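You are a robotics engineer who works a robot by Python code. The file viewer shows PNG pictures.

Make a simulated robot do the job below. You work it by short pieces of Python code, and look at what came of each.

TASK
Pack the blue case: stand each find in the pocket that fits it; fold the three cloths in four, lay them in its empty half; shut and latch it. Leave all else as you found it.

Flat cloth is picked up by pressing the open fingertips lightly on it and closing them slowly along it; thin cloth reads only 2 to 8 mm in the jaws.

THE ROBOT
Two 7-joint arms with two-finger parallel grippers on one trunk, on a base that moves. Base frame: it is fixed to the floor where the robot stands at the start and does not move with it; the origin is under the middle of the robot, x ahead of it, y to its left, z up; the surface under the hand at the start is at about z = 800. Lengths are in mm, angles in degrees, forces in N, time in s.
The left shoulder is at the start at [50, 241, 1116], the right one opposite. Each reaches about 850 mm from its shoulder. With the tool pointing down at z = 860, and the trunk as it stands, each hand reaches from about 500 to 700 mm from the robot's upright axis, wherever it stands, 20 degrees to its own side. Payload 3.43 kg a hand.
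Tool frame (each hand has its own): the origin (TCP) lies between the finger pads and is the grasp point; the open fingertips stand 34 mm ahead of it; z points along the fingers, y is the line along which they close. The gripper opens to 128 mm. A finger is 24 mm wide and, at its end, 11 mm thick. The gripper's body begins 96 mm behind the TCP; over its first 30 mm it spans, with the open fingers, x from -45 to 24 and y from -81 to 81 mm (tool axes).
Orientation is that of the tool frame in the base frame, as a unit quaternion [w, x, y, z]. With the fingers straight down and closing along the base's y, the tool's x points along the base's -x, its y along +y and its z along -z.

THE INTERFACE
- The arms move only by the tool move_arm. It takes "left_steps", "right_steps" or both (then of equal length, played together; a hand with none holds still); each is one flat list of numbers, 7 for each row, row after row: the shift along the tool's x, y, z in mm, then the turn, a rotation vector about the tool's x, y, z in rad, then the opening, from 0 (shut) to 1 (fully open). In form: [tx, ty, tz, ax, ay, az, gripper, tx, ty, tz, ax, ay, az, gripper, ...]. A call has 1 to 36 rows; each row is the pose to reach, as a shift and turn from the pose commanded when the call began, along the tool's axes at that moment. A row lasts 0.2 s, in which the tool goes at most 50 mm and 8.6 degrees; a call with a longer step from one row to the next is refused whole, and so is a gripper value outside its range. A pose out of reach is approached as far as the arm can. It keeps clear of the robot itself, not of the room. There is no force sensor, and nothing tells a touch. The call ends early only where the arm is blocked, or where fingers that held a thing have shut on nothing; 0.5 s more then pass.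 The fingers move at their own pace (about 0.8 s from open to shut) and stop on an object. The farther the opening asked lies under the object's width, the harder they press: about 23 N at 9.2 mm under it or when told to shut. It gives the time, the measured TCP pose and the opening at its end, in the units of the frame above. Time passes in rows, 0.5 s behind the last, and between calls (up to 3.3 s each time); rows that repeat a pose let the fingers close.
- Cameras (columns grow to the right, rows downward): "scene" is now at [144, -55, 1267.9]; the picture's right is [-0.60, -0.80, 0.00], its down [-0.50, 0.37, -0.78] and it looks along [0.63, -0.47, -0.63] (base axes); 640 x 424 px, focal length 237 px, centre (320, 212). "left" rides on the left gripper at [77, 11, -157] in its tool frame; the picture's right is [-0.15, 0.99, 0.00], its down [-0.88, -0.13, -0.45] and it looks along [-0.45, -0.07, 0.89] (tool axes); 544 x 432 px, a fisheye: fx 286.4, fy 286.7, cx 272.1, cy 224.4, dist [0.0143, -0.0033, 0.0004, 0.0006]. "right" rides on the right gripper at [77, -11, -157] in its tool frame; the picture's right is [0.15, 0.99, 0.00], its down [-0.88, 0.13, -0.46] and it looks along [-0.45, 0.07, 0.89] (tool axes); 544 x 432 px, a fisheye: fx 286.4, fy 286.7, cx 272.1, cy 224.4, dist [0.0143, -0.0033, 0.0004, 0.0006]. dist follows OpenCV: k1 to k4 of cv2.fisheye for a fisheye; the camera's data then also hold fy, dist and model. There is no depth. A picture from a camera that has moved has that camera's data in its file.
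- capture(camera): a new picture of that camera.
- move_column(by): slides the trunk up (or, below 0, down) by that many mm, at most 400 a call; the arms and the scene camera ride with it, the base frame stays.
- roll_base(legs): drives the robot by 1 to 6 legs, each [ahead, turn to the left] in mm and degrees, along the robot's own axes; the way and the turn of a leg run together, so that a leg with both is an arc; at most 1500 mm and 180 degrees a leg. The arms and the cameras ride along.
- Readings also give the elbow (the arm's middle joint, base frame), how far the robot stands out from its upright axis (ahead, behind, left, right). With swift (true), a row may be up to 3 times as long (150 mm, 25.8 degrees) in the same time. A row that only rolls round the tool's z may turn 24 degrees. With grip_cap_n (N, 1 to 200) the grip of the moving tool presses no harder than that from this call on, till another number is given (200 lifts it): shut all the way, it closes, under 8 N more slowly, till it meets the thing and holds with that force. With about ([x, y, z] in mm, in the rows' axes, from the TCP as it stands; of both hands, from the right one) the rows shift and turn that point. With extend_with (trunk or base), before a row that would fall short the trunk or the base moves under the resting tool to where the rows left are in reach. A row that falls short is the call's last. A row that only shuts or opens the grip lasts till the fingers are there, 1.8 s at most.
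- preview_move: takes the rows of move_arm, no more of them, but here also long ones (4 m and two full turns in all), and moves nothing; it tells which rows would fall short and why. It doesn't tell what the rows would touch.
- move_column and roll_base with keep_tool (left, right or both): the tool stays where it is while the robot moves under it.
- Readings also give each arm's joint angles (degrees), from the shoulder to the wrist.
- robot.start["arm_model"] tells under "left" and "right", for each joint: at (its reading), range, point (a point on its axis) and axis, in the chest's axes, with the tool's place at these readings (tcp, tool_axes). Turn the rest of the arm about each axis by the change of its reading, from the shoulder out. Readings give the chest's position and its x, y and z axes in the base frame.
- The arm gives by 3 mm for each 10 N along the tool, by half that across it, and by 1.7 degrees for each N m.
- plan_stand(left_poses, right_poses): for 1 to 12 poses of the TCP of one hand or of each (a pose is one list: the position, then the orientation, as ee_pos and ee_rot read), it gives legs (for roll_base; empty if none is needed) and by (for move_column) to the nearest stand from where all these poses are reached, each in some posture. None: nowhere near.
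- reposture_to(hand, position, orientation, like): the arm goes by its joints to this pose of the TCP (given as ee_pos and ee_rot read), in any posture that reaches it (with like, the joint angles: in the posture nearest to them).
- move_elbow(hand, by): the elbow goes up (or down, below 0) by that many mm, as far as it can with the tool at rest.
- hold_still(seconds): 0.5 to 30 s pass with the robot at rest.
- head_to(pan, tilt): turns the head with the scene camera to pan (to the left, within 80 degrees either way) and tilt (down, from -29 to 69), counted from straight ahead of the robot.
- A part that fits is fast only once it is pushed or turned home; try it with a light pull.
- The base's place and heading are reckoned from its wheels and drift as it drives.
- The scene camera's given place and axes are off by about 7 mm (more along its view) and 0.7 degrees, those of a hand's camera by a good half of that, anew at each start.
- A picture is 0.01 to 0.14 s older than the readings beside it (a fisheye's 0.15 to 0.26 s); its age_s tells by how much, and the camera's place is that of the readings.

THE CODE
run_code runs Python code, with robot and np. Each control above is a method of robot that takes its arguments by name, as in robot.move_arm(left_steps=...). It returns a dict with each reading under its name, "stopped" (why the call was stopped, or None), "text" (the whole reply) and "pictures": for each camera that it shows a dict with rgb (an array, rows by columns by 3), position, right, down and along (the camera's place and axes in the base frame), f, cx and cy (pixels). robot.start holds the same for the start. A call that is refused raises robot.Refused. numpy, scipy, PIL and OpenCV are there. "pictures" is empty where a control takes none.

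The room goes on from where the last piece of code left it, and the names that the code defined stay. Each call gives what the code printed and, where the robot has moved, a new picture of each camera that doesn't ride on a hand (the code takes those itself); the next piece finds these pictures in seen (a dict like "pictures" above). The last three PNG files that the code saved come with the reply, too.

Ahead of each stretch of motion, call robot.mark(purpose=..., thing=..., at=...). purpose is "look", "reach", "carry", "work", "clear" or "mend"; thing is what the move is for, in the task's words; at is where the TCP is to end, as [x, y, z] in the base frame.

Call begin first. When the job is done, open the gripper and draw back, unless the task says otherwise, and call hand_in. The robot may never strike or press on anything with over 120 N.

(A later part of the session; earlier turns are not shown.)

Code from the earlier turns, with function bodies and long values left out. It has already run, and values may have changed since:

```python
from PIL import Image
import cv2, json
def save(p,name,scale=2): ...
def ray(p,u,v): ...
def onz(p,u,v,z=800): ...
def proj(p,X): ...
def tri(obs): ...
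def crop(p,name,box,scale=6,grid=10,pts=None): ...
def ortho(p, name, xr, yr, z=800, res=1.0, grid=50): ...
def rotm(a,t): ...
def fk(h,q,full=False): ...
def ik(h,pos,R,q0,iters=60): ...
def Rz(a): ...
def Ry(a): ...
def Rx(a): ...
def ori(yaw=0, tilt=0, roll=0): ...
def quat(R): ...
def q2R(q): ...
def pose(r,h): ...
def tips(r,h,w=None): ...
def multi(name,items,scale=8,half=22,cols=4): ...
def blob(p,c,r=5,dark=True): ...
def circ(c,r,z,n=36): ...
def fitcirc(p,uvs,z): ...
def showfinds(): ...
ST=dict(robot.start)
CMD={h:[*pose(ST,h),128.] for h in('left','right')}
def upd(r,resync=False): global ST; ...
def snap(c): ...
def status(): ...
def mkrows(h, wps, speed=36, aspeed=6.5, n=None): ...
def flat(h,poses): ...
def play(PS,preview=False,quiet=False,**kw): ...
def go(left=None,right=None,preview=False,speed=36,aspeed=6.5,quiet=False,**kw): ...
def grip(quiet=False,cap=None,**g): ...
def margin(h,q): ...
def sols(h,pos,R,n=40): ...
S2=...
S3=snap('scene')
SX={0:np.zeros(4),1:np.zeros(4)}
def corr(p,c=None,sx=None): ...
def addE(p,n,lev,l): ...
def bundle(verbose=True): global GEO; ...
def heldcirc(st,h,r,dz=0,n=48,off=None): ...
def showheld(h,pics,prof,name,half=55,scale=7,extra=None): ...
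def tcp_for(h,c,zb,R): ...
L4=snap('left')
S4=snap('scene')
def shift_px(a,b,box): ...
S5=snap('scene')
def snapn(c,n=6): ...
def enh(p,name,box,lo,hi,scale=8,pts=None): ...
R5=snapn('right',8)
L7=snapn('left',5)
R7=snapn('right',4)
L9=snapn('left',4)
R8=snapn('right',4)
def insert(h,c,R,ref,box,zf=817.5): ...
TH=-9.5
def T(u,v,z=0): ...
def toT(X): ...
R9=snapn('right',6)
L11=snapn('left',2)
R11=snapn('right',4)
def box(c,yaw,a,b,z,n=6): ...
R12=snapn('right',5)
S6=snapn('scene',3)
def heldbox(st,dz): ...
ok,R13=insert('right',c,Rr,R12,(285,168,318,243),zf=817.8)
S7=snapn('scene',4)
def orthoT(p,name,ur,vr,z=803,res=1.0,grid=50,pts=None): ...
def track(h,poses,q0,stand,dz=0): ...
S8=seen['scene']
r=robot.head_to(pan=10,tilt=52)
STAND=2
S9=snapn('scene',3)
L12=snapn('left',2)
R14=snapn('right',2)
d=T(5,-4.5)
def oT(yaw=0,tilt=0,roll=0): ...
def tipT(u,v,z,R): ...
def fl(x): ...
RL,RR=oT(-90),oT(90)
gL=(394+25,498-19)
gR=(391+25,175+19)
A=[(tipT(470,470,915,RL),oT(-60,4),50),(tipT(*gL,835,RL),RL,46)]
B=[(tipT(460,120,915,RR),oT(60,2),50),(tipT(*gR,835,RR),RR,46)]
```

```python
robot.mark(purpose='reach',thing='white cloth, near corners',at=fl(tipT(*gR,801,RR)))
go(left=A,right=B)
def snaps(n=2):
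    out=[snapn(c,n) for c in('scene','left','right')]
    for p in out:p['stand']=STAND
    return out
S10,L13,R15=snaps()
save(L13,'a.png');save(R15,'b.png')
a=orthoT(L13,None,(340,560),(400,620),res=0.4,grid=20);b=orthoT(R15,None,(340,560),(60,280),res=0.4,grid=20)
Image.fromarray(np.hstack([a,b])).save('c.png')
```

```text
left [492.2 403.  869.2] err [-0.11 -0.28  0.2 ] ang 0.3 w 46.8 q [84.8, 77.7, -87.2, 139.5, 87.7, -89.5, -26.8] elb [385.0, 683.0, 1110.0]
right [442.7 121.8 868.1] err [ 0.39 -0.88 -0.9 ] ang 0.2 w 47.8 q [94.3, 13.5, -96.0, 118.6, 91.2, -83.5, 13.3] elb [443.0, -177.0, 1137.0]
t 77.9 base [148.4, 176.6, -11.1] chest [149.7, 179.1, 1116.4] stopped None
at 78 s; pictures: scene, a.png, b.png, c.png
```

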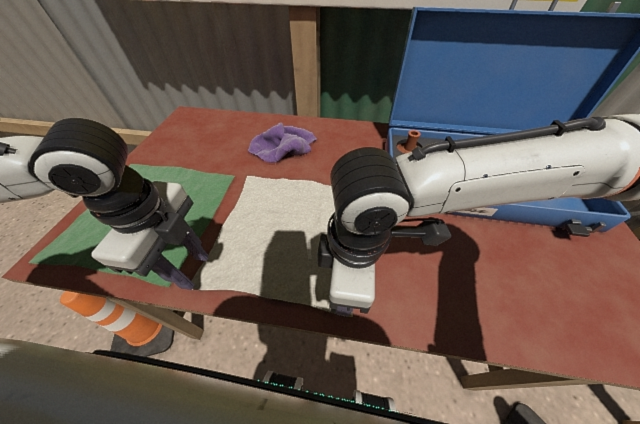

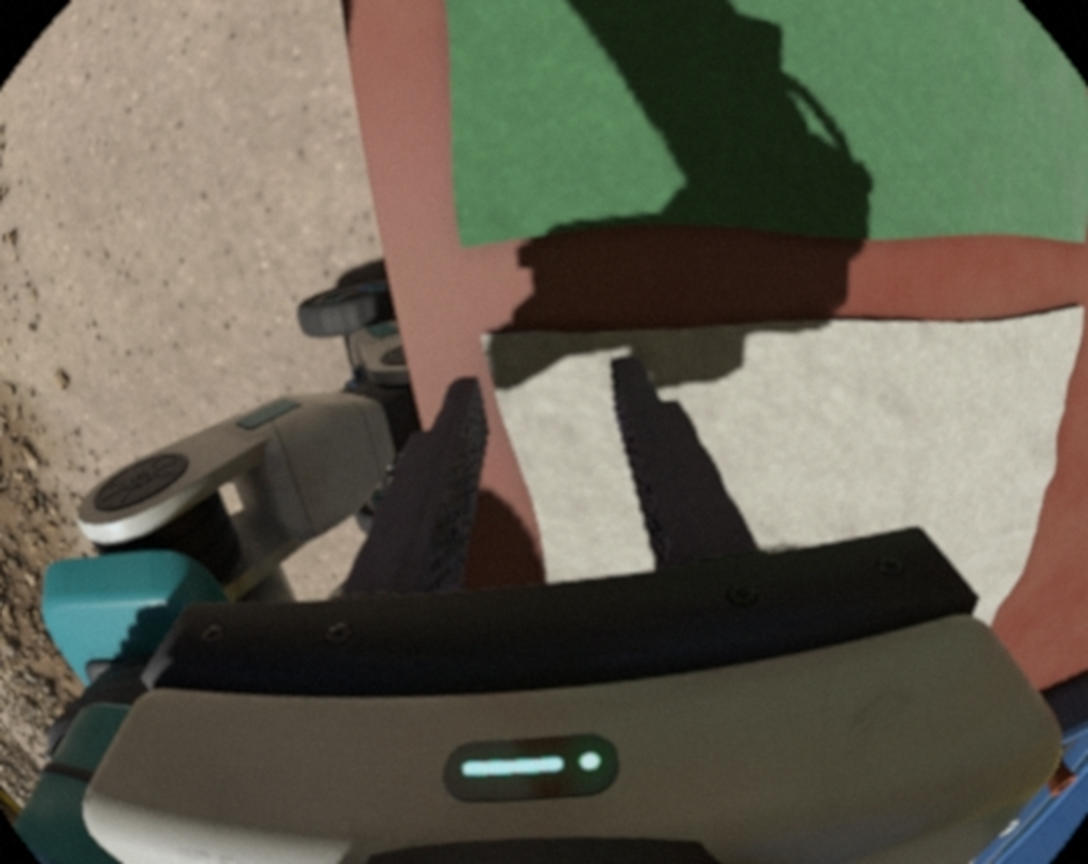

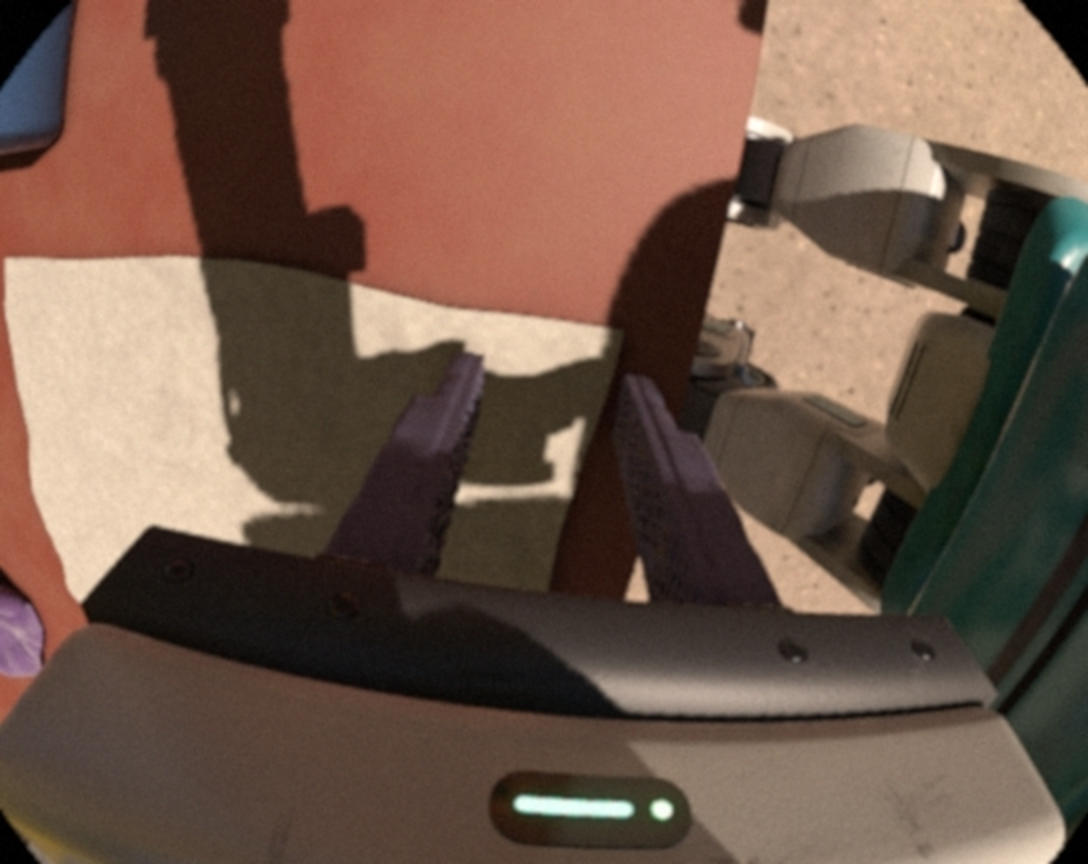

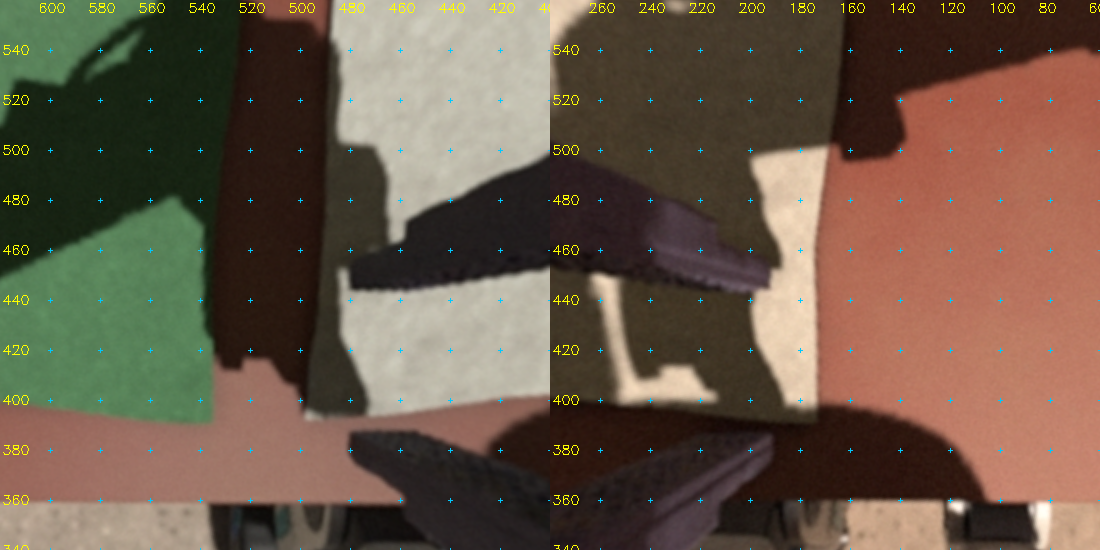

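```python
gL=(419.5,480);gR=(419,191)
go(left=[(tipT(*gL,810,RL),RL,46,15),(tipT(*gL,802,RL),RL,46,5)],right=[(tipT(*gR,810,RR),RR,46,15),(tipT(*gR,802,RR),RR,46,5)])
L14=snap('left');R16=snap('right')
def two(name,ps,box=(150,90,400,300),scale=3):
    Image.fromarray(np.hstack([cv2.resize((255*(p['rgb'][box[1]:box[3],box[0]:box[2]]/255.)**0.75).astype(np.uint8),None,fx=scale,fy=scale,interpolation=cv2.INTER_CUBIC) for p in ps])).save(name)
two('a.png',[L14,R16])
```

```text
left [492.6 404.2 836.1] err [-0.37  0.02  0.1 ] ang 0.3 w 46.8 q [83.2, 77.4, -93.8, 138.7, 81.3, -84.4, -26.9] elb [386.0, 683.0, 1105.0]
right [445.1 118.5 835.9] err [ 0.32 -0.73 -0.1 ] ang 0.2 w 46.8 q [91.0, 13.7, -99.6, 118.0, 86.3, -81.2, 12.9] elb [443.0, -179.0, 1119.0]
t 79.7 base [148.4, 176.6, -11.1] chest [149.6, 179.1, 1116.9] stopped None
at 80 s; pictures: scene, a.png
```

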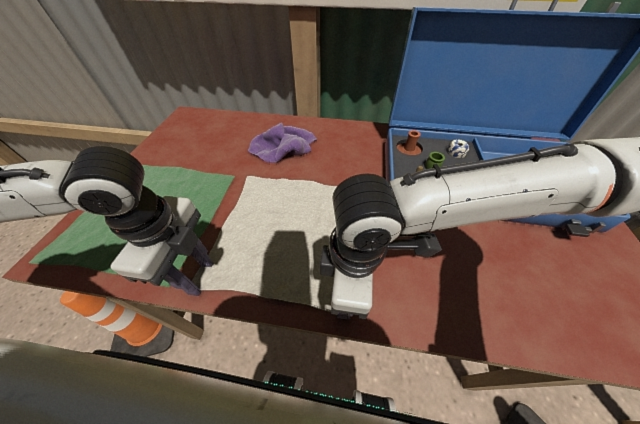

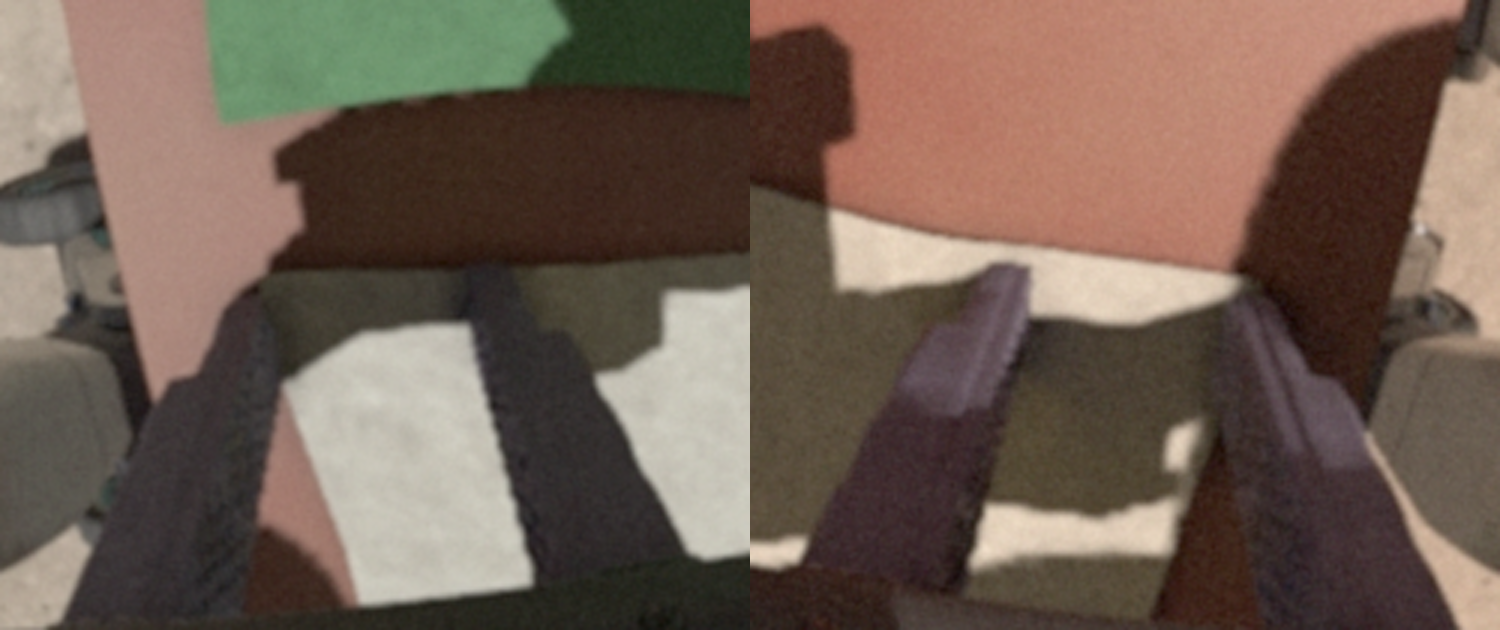

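```python
robot.mark(purpose='work',thing='white cloth: pinch the near corners',at=fl(tipT(442,191,800,RR)))
go(left=[(tipT(*gL,799.5,RL),RL,46,5)],right=[(tipT(*gR,799.5,RR),RR,46,5)])
```

```text
left [492.6 404.1 835.2] err [-0.37 -0.08  1.7 ] ang 0.2 w 46.8 q [83.0, 77.4, -93.8, 138.7, 81.0, -84.2, -26.9] elb [386.0, 683.0, 1105.0]
right [445.1 118.5 835.6] err [ 0.32 -0.73  2.1 ] ang 0.1 w 46.8 q [90.9, 13.7, -99.7, 117.9, 86.2, -81.2, 12.8] elb [443.0, -179.0, 1119.0]
t 80.2 base [148.4, 176.6, -11.1] chest [149.3, 179.0, 1117.1] stopped None
at 80 s; pictures: scene
```

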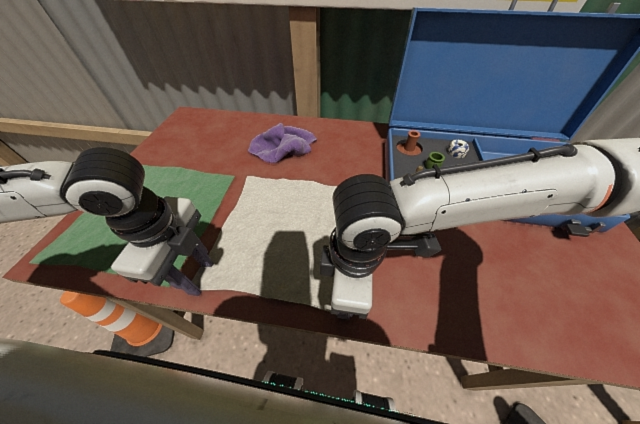

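```python
def pinchrows(h,dirT,g0,k=0.5,step=5.5):
    p,R,_=CMD[h];n=int(np.ceil(g0/step));out=[]
    for i in range(1,n+1):
        g=g0*(1-i/n);out.append((p+T(*dirT)*k*(g0-max(g,4)),R,g))
    return out+[out[-1]]*2
play({'left':pinchrows('left',(1,0),46),'right':pinchrows('right',(1,0),46)},grip_cap_n=200)
L14=snapn('left',2);R16=snapn('right',2);two('a.png',[L14,R16])
```

```text
left [512.9 400.5 835.2] err [-0.78 -0.21  1.7 ] ang 0.2 w 2.0 q [83.0, 74.8, -93.0, 134.4, 82.0, -84.4, -28.5] elb [398.0, 676.0, 1104.0]
right [466.  115.3 835.6] err [ 0.51 -0.46  2.1 ] ang 0.2 w 2.0 q [90.7, 14.3, -99.3, 114.1, 86.9, -81.2, 8.6] elb [442.0, -181.0, 1117.0]
t 83.3 base [148.4, 176.6, -11.1] chest [149.3, 179.1, 1116.9] stopped None
at 83 s; pictures: scene, a.png
```

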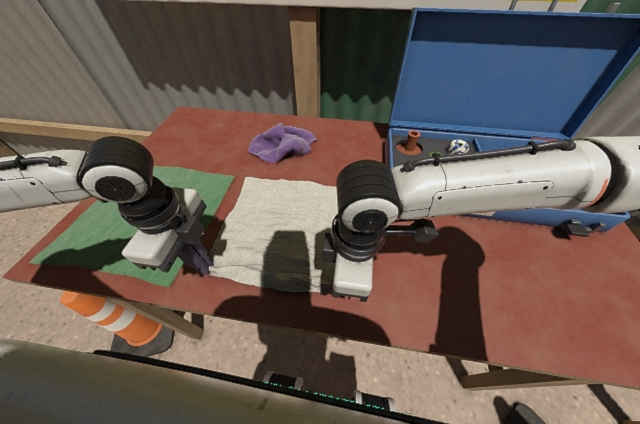

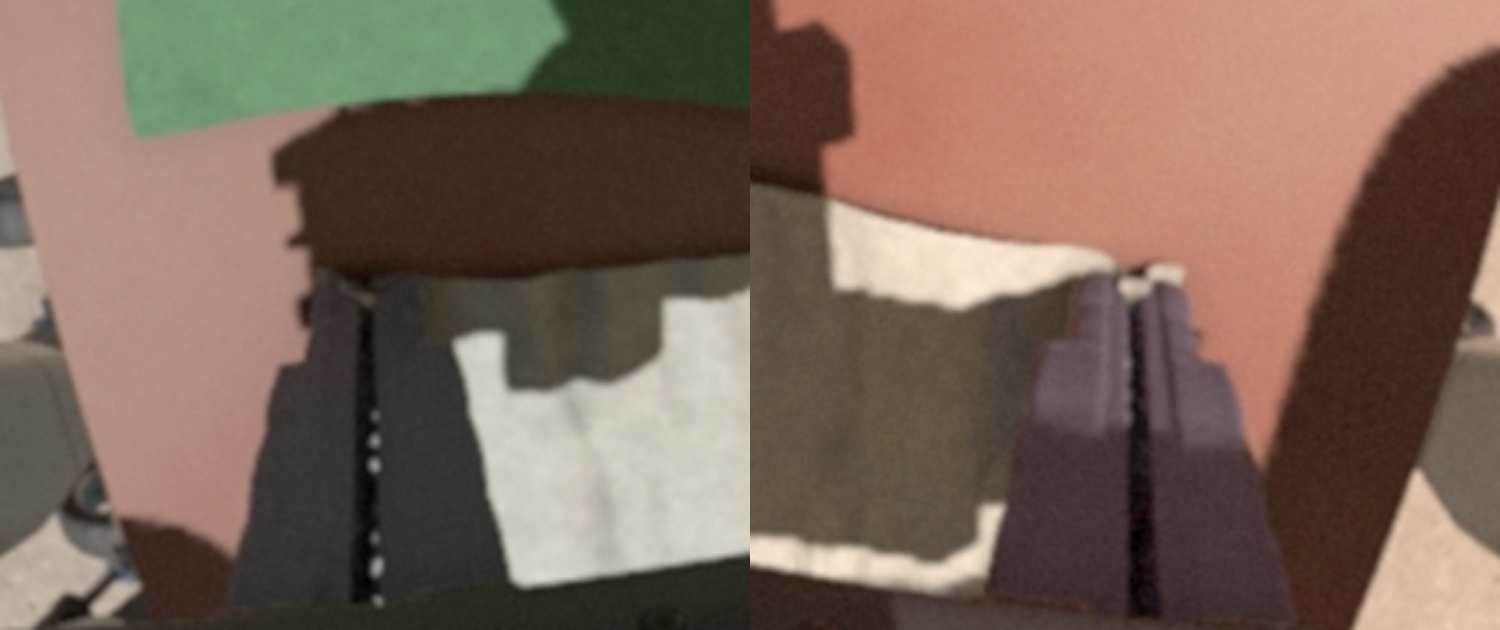

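```python
S11=snapn('scene',3);S11['stand']=2
orthoT(S11,'b.png',(340,780),(100,560),res=0.6)
robot.mark(purpose='work',thing='white cloth: first fold',at=fl(tipT(680,185,812,RR)))
go(left=[(tipT(447,479,830,RL),RL,0,15),(tipT(490,478,885,RL),RL,0,20),(tipT(550,477,925,RL),RL,0,20)],right=[(tipT(447,192,830,RR),RR,0,15),(tipT(490,190,885,RR),RR,0,20),(tipT(550,188,925,RR),RR,0,20)])
S12,L15,R17=snaps();two('a.png',[L15,R17],box=(60,40,500,310),scale=1.8);crop(S12,'c.png',(150,130,420,330),scale=5,grid=20)
```

```text
left [620.9 379.6 959.4] err [-0.28 -0.08  0.4 ] ang 0.2 w 2.0 q [96.2, 60.0, -83.3, 109.3, 97.1, -100.4, -38.4] elb [461.0, 628.0, 1139.0]
right [573.7  94.5 959. ] err [ 0.21 -0.15  0.  ] ang 0.2 w 2.0 q [100.4, 13.0, -88.9, 90.7, 100.2, -93.2, -13.3] elb [439.0, -174.0, 1174.0]
t 85.7 base [148.4, 176.6, -11.1] chest [149.5, 179.1, 1118.6] stopped None
at 86 s; pictures: scene, b.png, a.png, c.png
```

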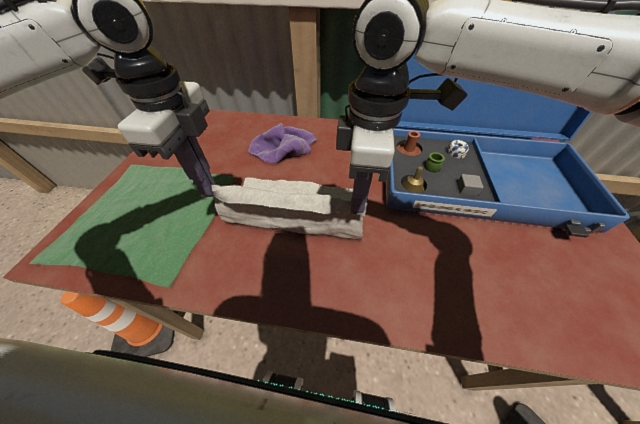

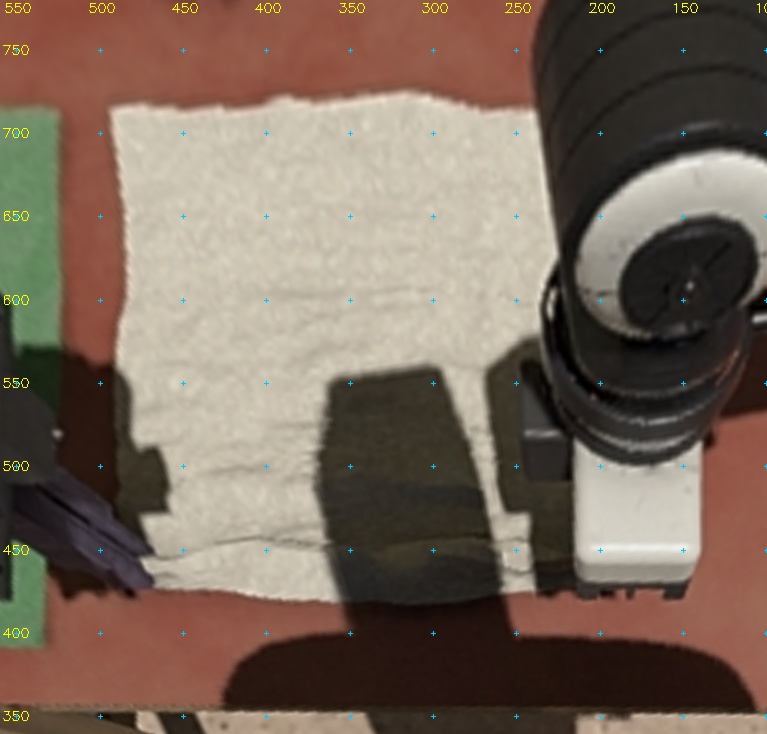

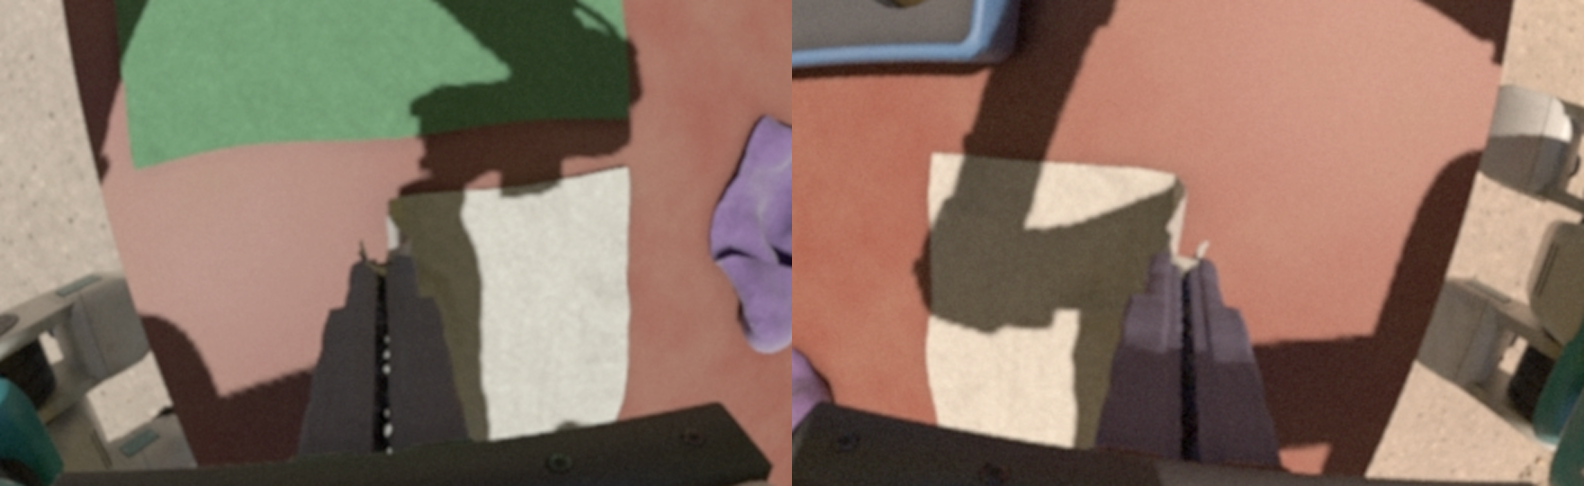

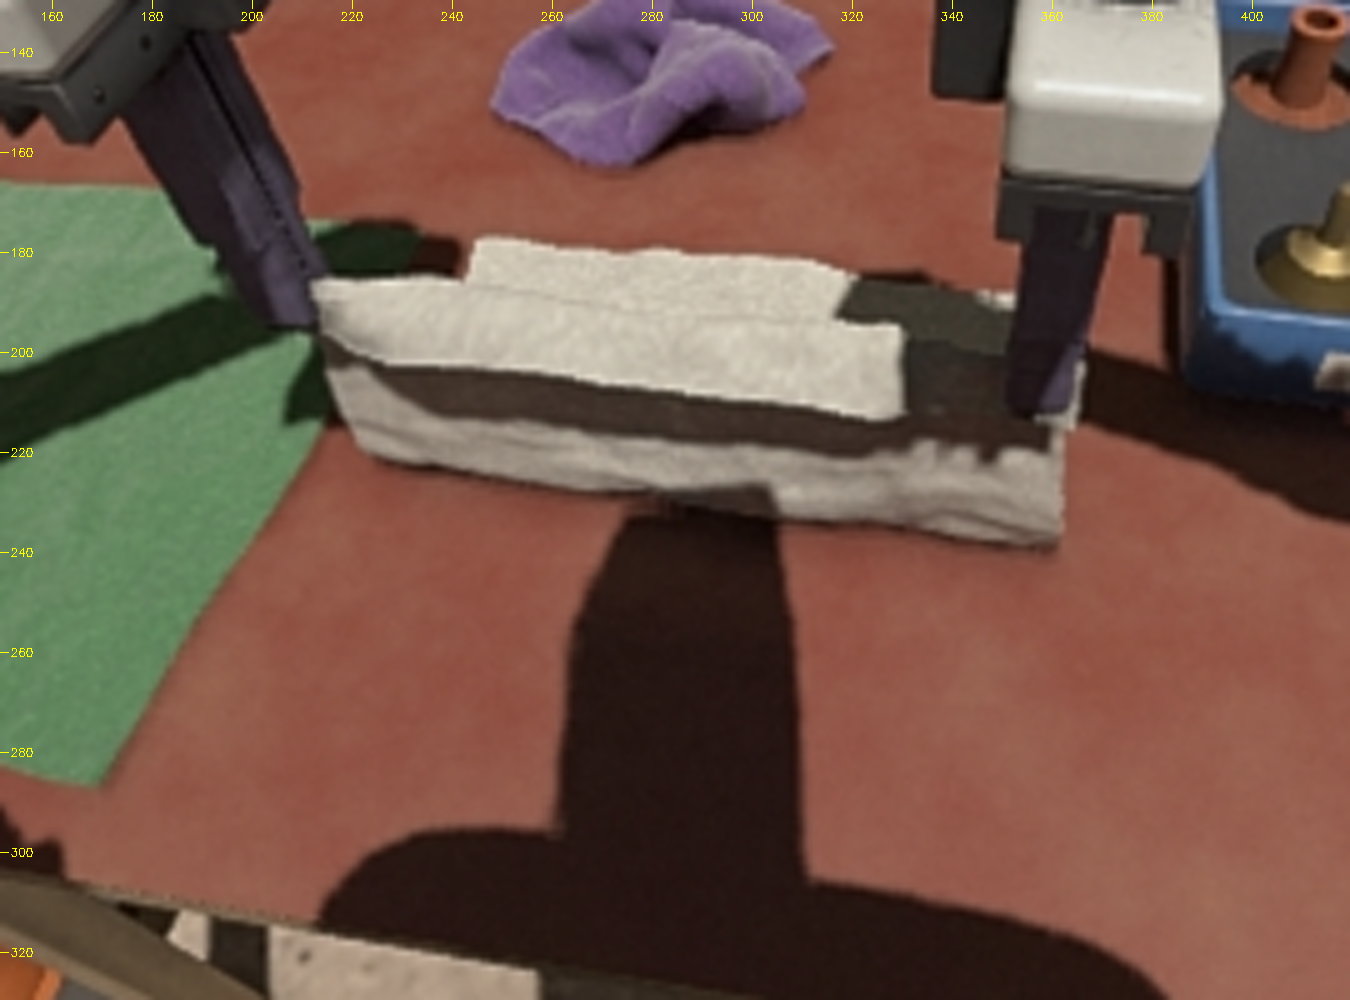

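```python
go(left=[(tipT(615,475,905,RL),RL,0,20),(tipT(668,473,858,RL),RL,0,18),(tipT(695,472,820,RL),RL,0,12)],right=[(tipT(612,186,905,RR),RR,0,20),(tipT(665,183,858,RR),RR,0,18),(tipT(692,182,820,RR),RR,0,12)])
S12,L15,R17=snaps();two('a.png',[L15,R17],box=(60,60,500,310),scale=1.8);crop(S12,'c.png',(190,130,400,260),scale=7,grid=20)
orthoT(S12,'b.png',(500,780),(100,560),z=806,res=0.5)
```

```text
left [762.9 351.  853.7] err [-0.47  0.18 -0.3 ] ang 0.1 w 2.0 q [86.3, 39.2, -88.8, 70.1, 87.7, -88.1, -57.7] elb [527.0, 536.0, 1101.0]
right [713.4  64.7 853.8] err [ 0.85 -0.59 -0.2 ] ang 0.2 w 2.0 q [88.9, -1.4, -94.4, 46.5, 92.3, -86.0, -43.6] elb [462.0, -99.0, 1109.0]
t 89.1 base [148.4, 176.6, -11.1] chest [149.5, 179.1, 1116.7] stopped None
at 89 s; pictures: scene, a.png, c.png, b.png
```

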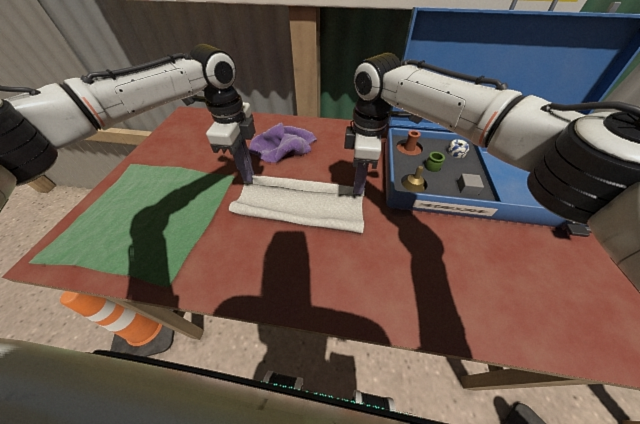

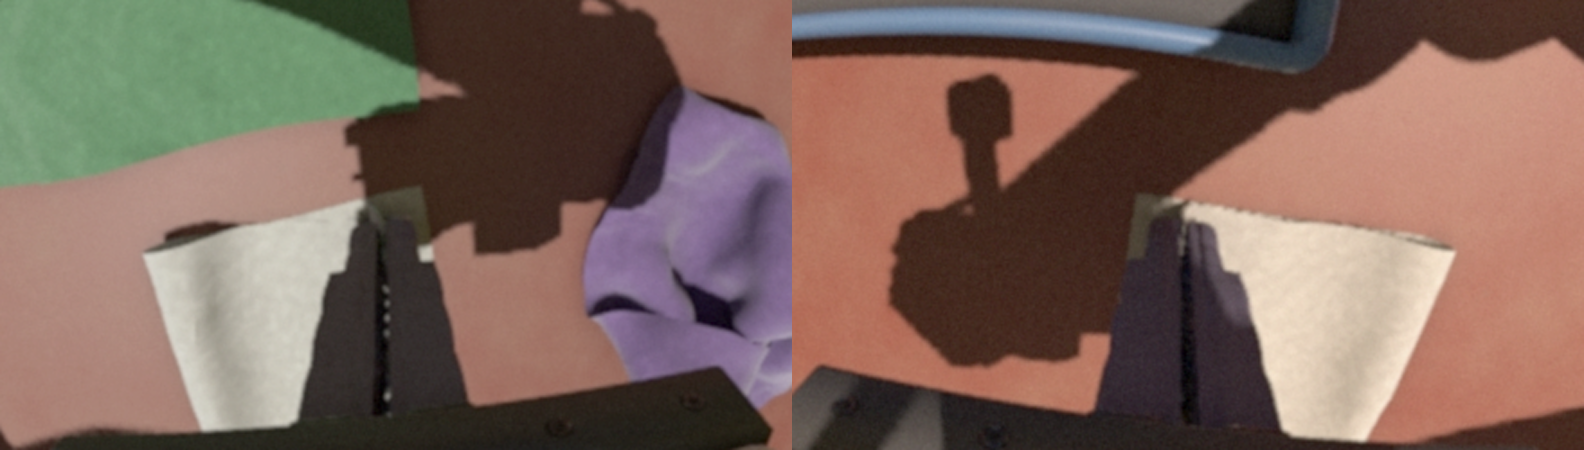

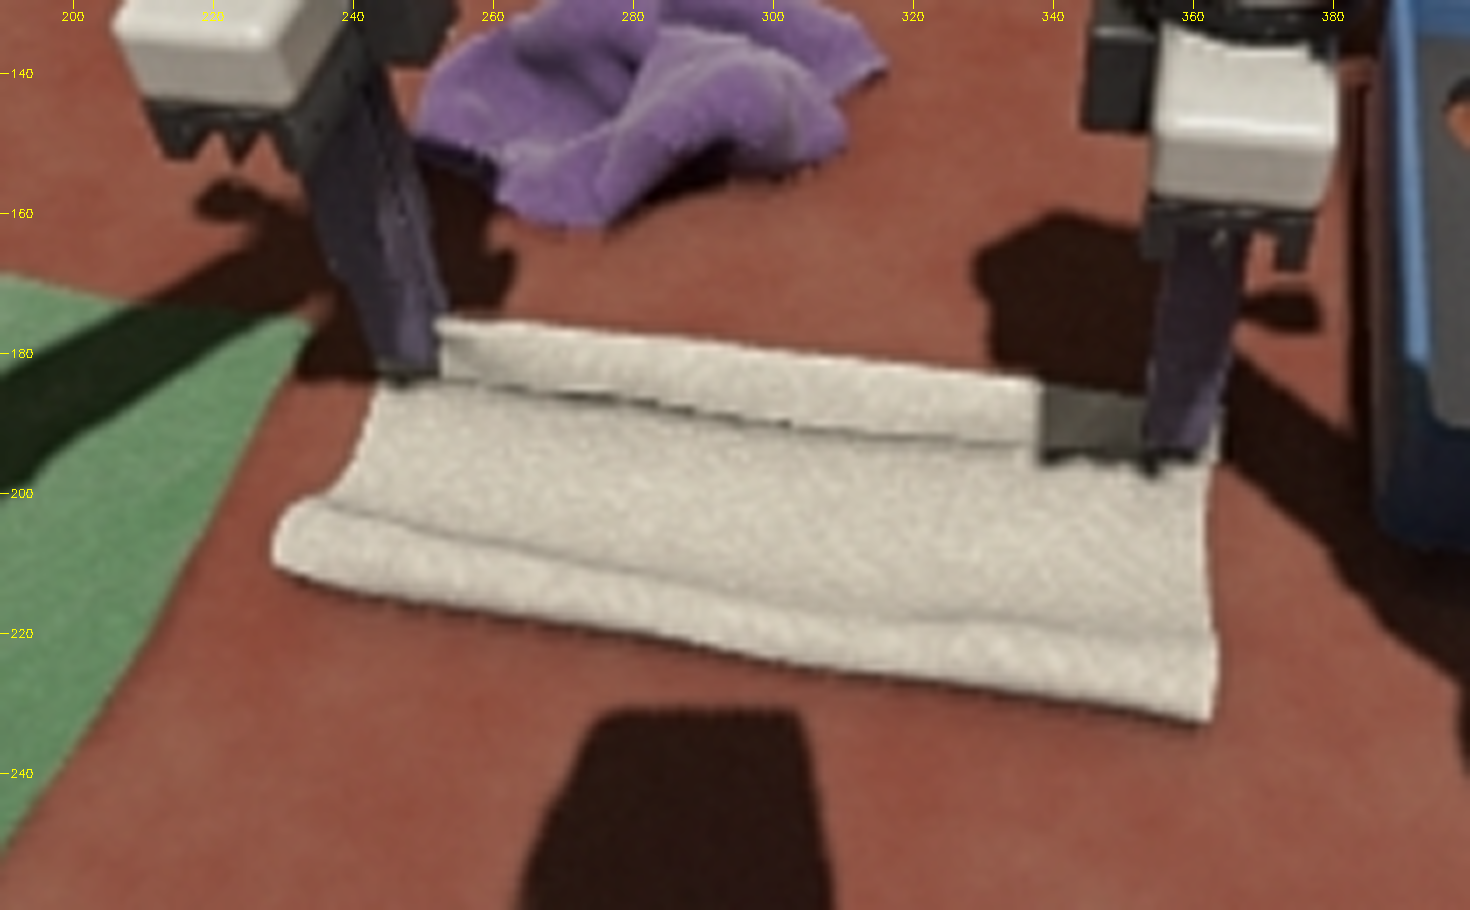

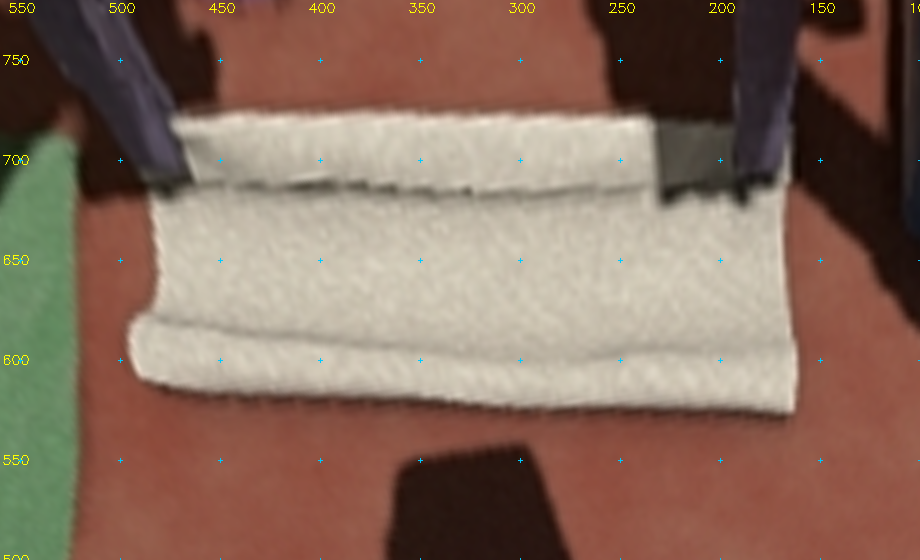

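```python
robot.mark(purpose='clear',thing='white cloth',at=fl(tipT(715,182,850,RR)))
go(left=[(tipT(703,472,818,RL),RL,16,4),(tipT(716,472,818,RL),RL,36,6)],right=[(tipT(699,182,818,RR),RR,16,4),(tipT(711,182,818,RR),RR,36,6)])
S12,L15,R17=snaps();two('a.png',[L15,R17],box=(60,60,500,310),scale=1.8);crop(S12,'c.png',(190,130,400,260),scale=7,grid=20)
```

```text
left [783.6 347.  851.7] err [-0.48 -0.35 -0.3 ] ang 0.3 w 36.0 q [86.1, 34.9, -88.4, 61.7, 87.6, -88.2, -61.9] elb [535.0, 514.0, 1099.0]
right [731.5  61.7 851.7] err [ 0.21 -0.46 -0.3 ] ang 0.2 w 35.8 q [88.2, -6.2, -93.9, 35.1, 92.1, -86.4, -50.0] elb [463.0, -73.0, 1106.0]
t 90.5 base [148.4, 176.6, -11.1] chest [149.6, 179.2, 1116.7] stopped None
at 90 s; pictures: scene, a.png, c.png
```

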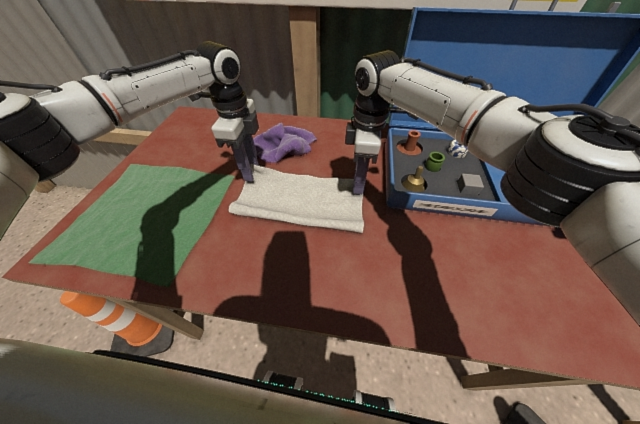

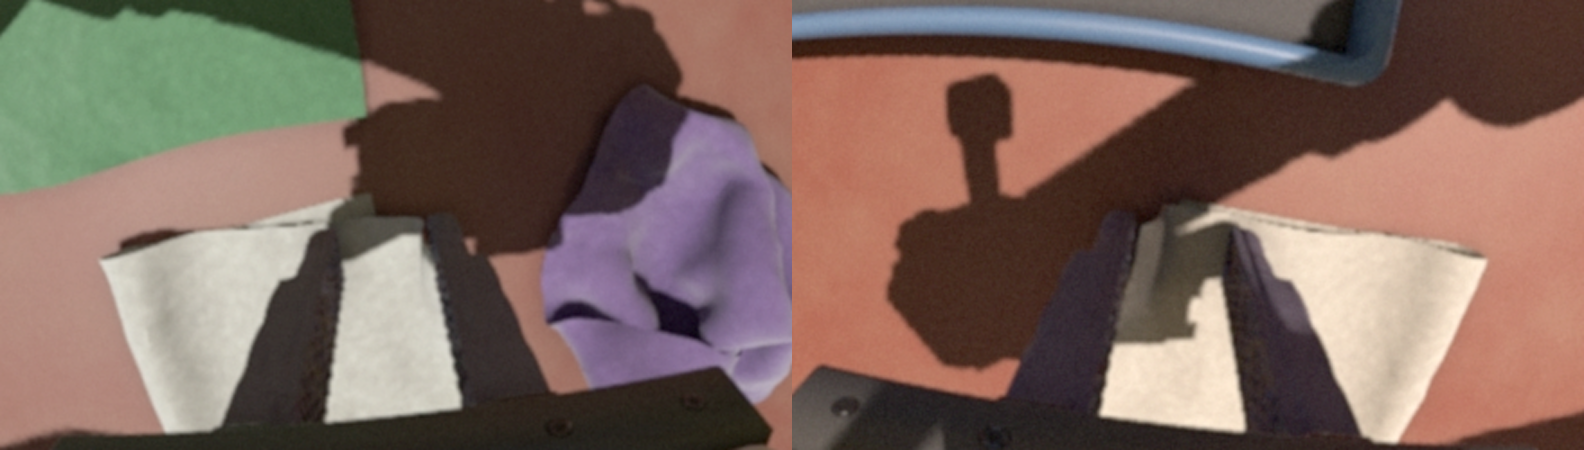

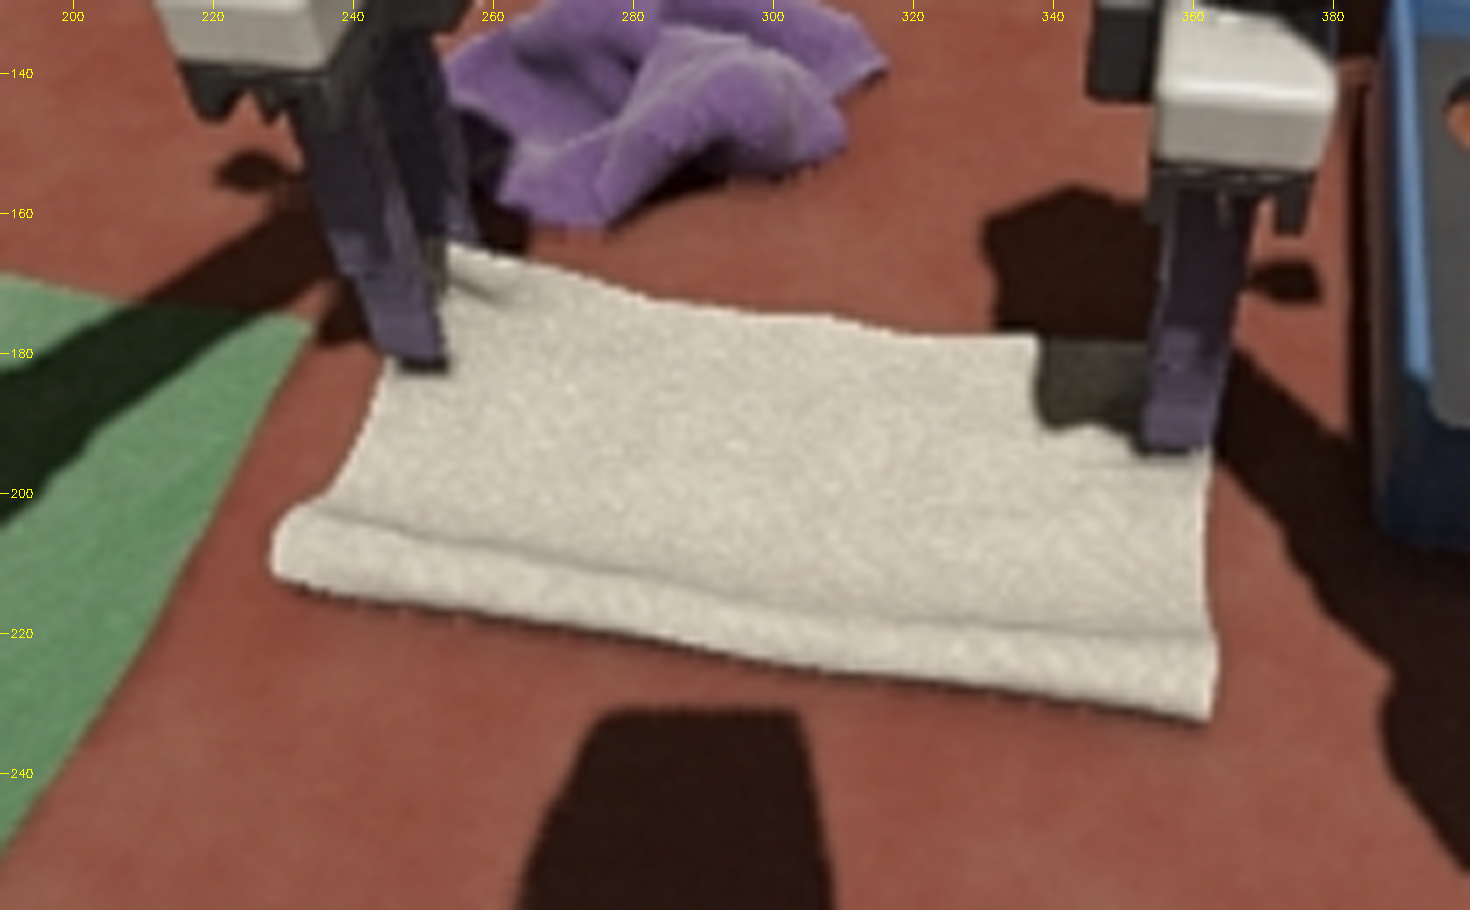

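```python
RL0=oT(0);
go(left=[(tipT(716,474,860,RL),RL,40,15),(tipT(670,520,905,RL),oT(-40),46),(tipT(650,500,890,RL0),RL0,46)],right=[(tipT(711,180,860,RR),RR,40,15),(tipT(600,60,940,RR),oT(40),46),(tipT(580,40,945,RR),oT(20),46)])
S13,L16,R18=snaps();save(L16,'a.png')
a=orthoT(S13,None,(520,800),(120,560),z=806,res=0.5);b=orthoT(L16,None,(520,800),(120,560),z=806,res=0.5)
Image.fromarray(np.vstack([a,b])).save('b.png')
```

```text
left [723.3 385.8 924.1] err [-0.31 -0.06  0.1 ] ang 0.3 w 47.0 q [93.9, 49.5, -88.0, 83.7, 91.9, -95.3, 36.1] elb [499.0, 584.0, 1132.0]
right [579.4 -56.6 978.7] err [ 0.75 -0.32 -0.3 ] ang 0.3 w 45.8 q [104.7, 34.8, -92.0, 95.8, 102.7, -95.4, 39.9] elb [375.0, -274.0, 1183.0]
t 94.4 base [148.4, 176.6, -11.1] chest [149.5, 179.1, 1116.5] stopped None
at 94 s; pictures: scene, a.png, b.png
```

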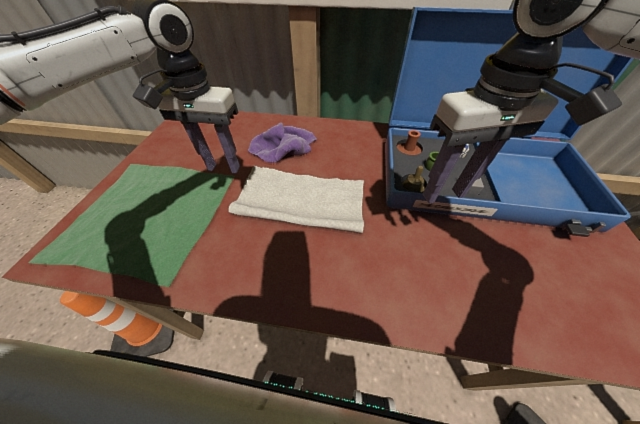

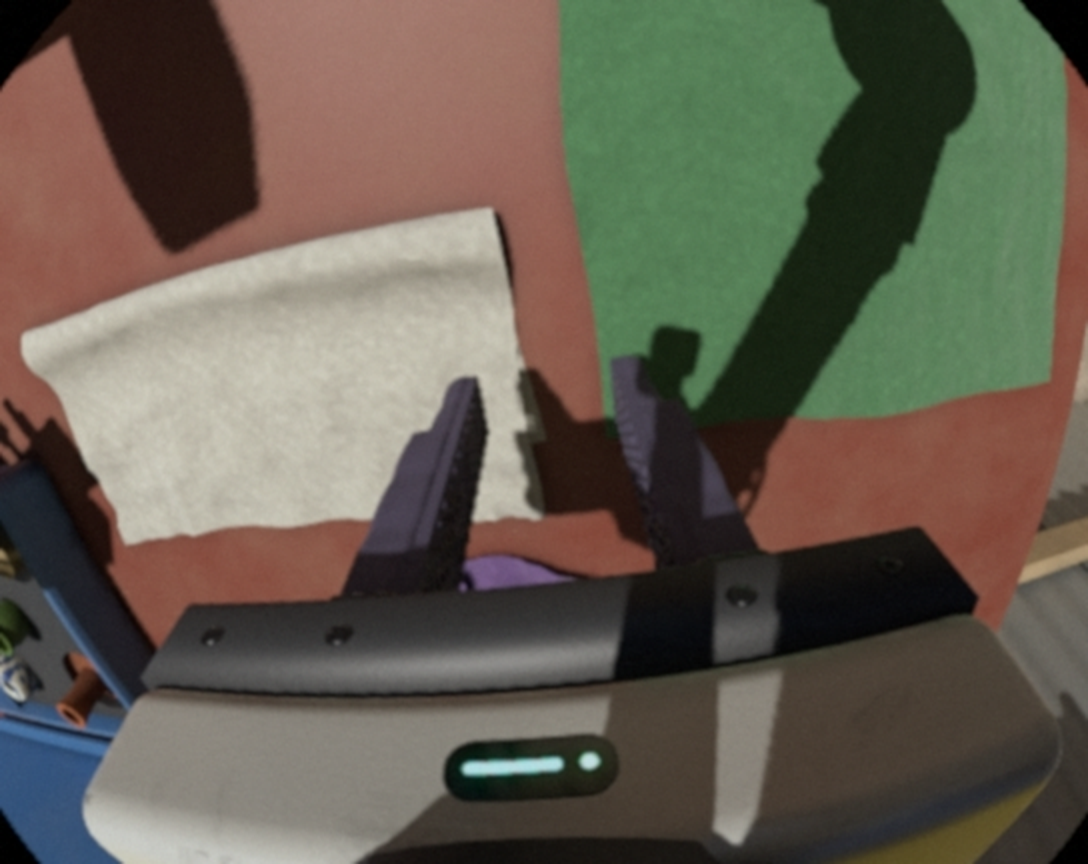

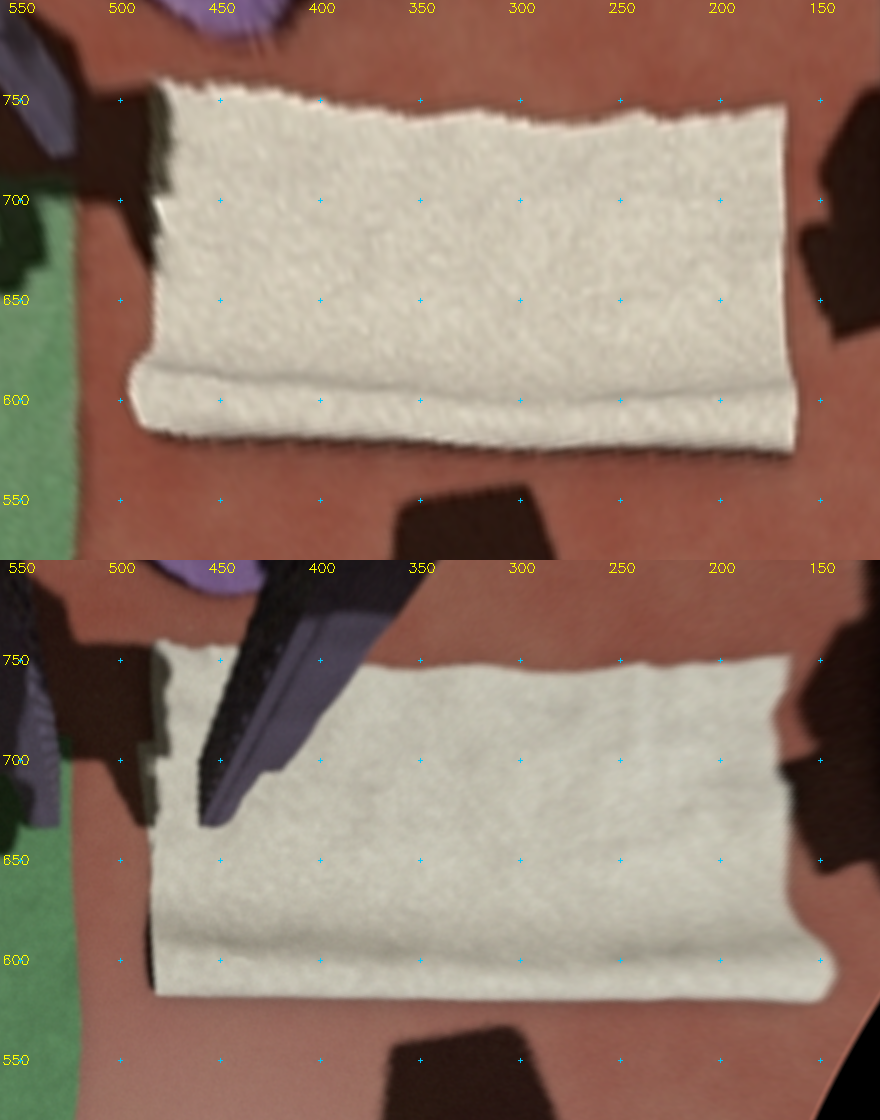

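```python
robot.mark(purpose='mend',thing='white cloth: even up the first fold',at=fl(tipT(597,335,803,RL0)))
go(left=[(tipT(636,345,850,RL0),RL0,128),(tipT(632,335,815,RL0),RL0,128,15),(tipT(632,335,803,RL0),RL0,128,5)])
L17=snapn('left',2);save(L17,'a.png')
```

```text
left [678.6 226.1 836.7] err [-0.02  0.   -0.3 ] ang 0.2 w 128.0 q [85.3, 30.8, -91.1, 86.4, 86.2, -86.4, 57.1] elb [542.0, 493.0, 1094.0]
right [579.5 -56.6 978.7] err [ 0.85 -0.32 -0.3 ] ang 0.3 w 45.8 q [104.7, 34.8, -92.0, 95.8, 102.7, -95.4, 39.7] elb [375.0, -273.0, 1183.0]
t 96.7 base [148.4, 176.6, -11.1] chest [149.7, 179.1, 1116.4] stopped None
at 97 s; pictures: scene, a.png
```

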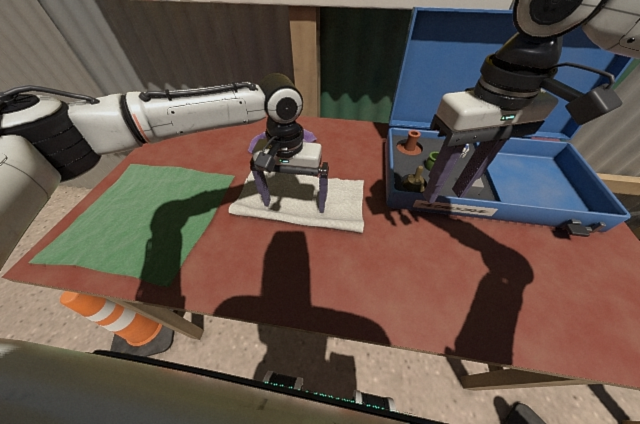

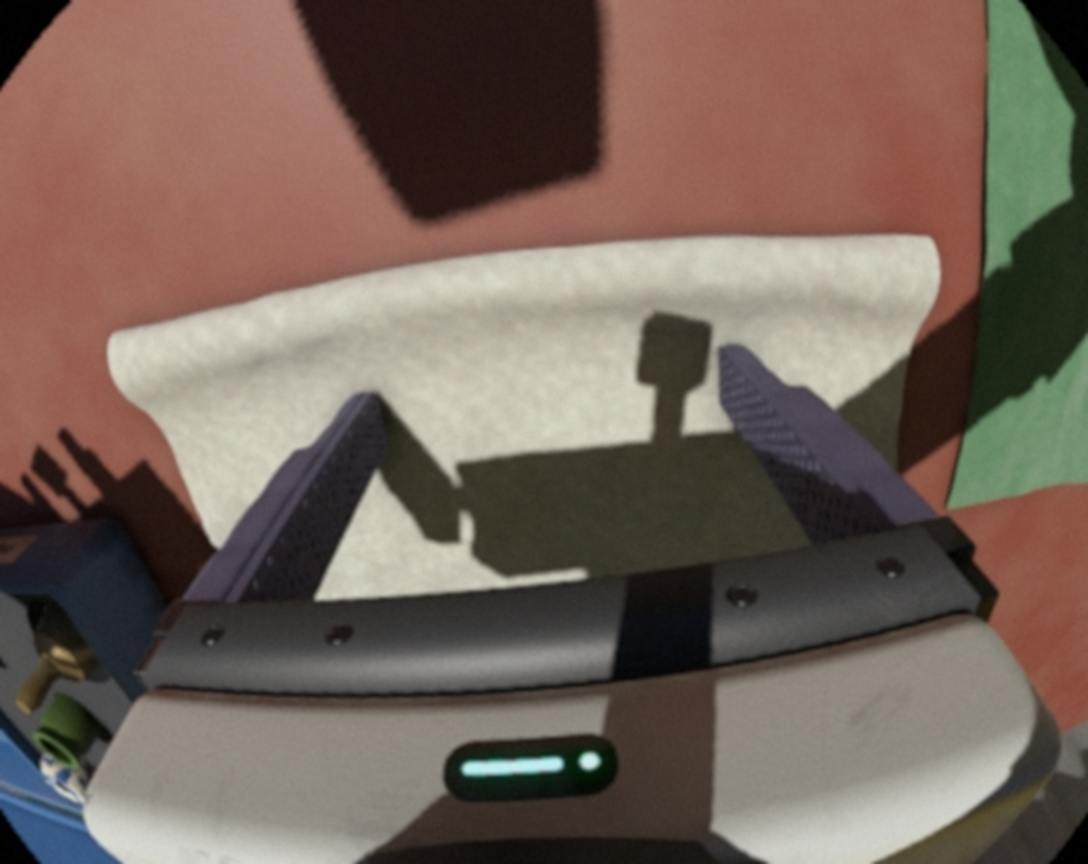

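```python
go(left=[(tipT(630,335,802,RL0),RL0,128,5),(tipT(610,335,802,RL0),RL0,128,7)])
S14,L18,R19=snaps()
a=orthoT(S14,None,(520,800),(120,560),z=806,res=0.5);b=orthoT(L18,None,(520,800),(120,560),z=806,res=0.5)
Image.fromarray(np.vstack([a,b])).save('b.png')
```

```text
left [656.8 229.9 836. ] err [-0.13  0.17  0.  ] ang 0.2 w 128.0 q [84.9, 33.2, -91.0, 92.6, 85.5, -86.5, 61.0] elb [538.0, 505.0, 1092.0]
right [579.6 -56.6 978.7] err [ 0.95 -0.32 -0.3 ] ang 0.3 w 45.8 q [104.7, 34.8, -92.0, 95.8, 102.7, -95.4, 39.7] elb [375.0, -273.0, 1183.0]
t 97.8 base [148.4, 176.6, -11.1] chest [149.6, 179.1, 1116.4] stopped None
at 98 s; pictures: scene, b.png
```

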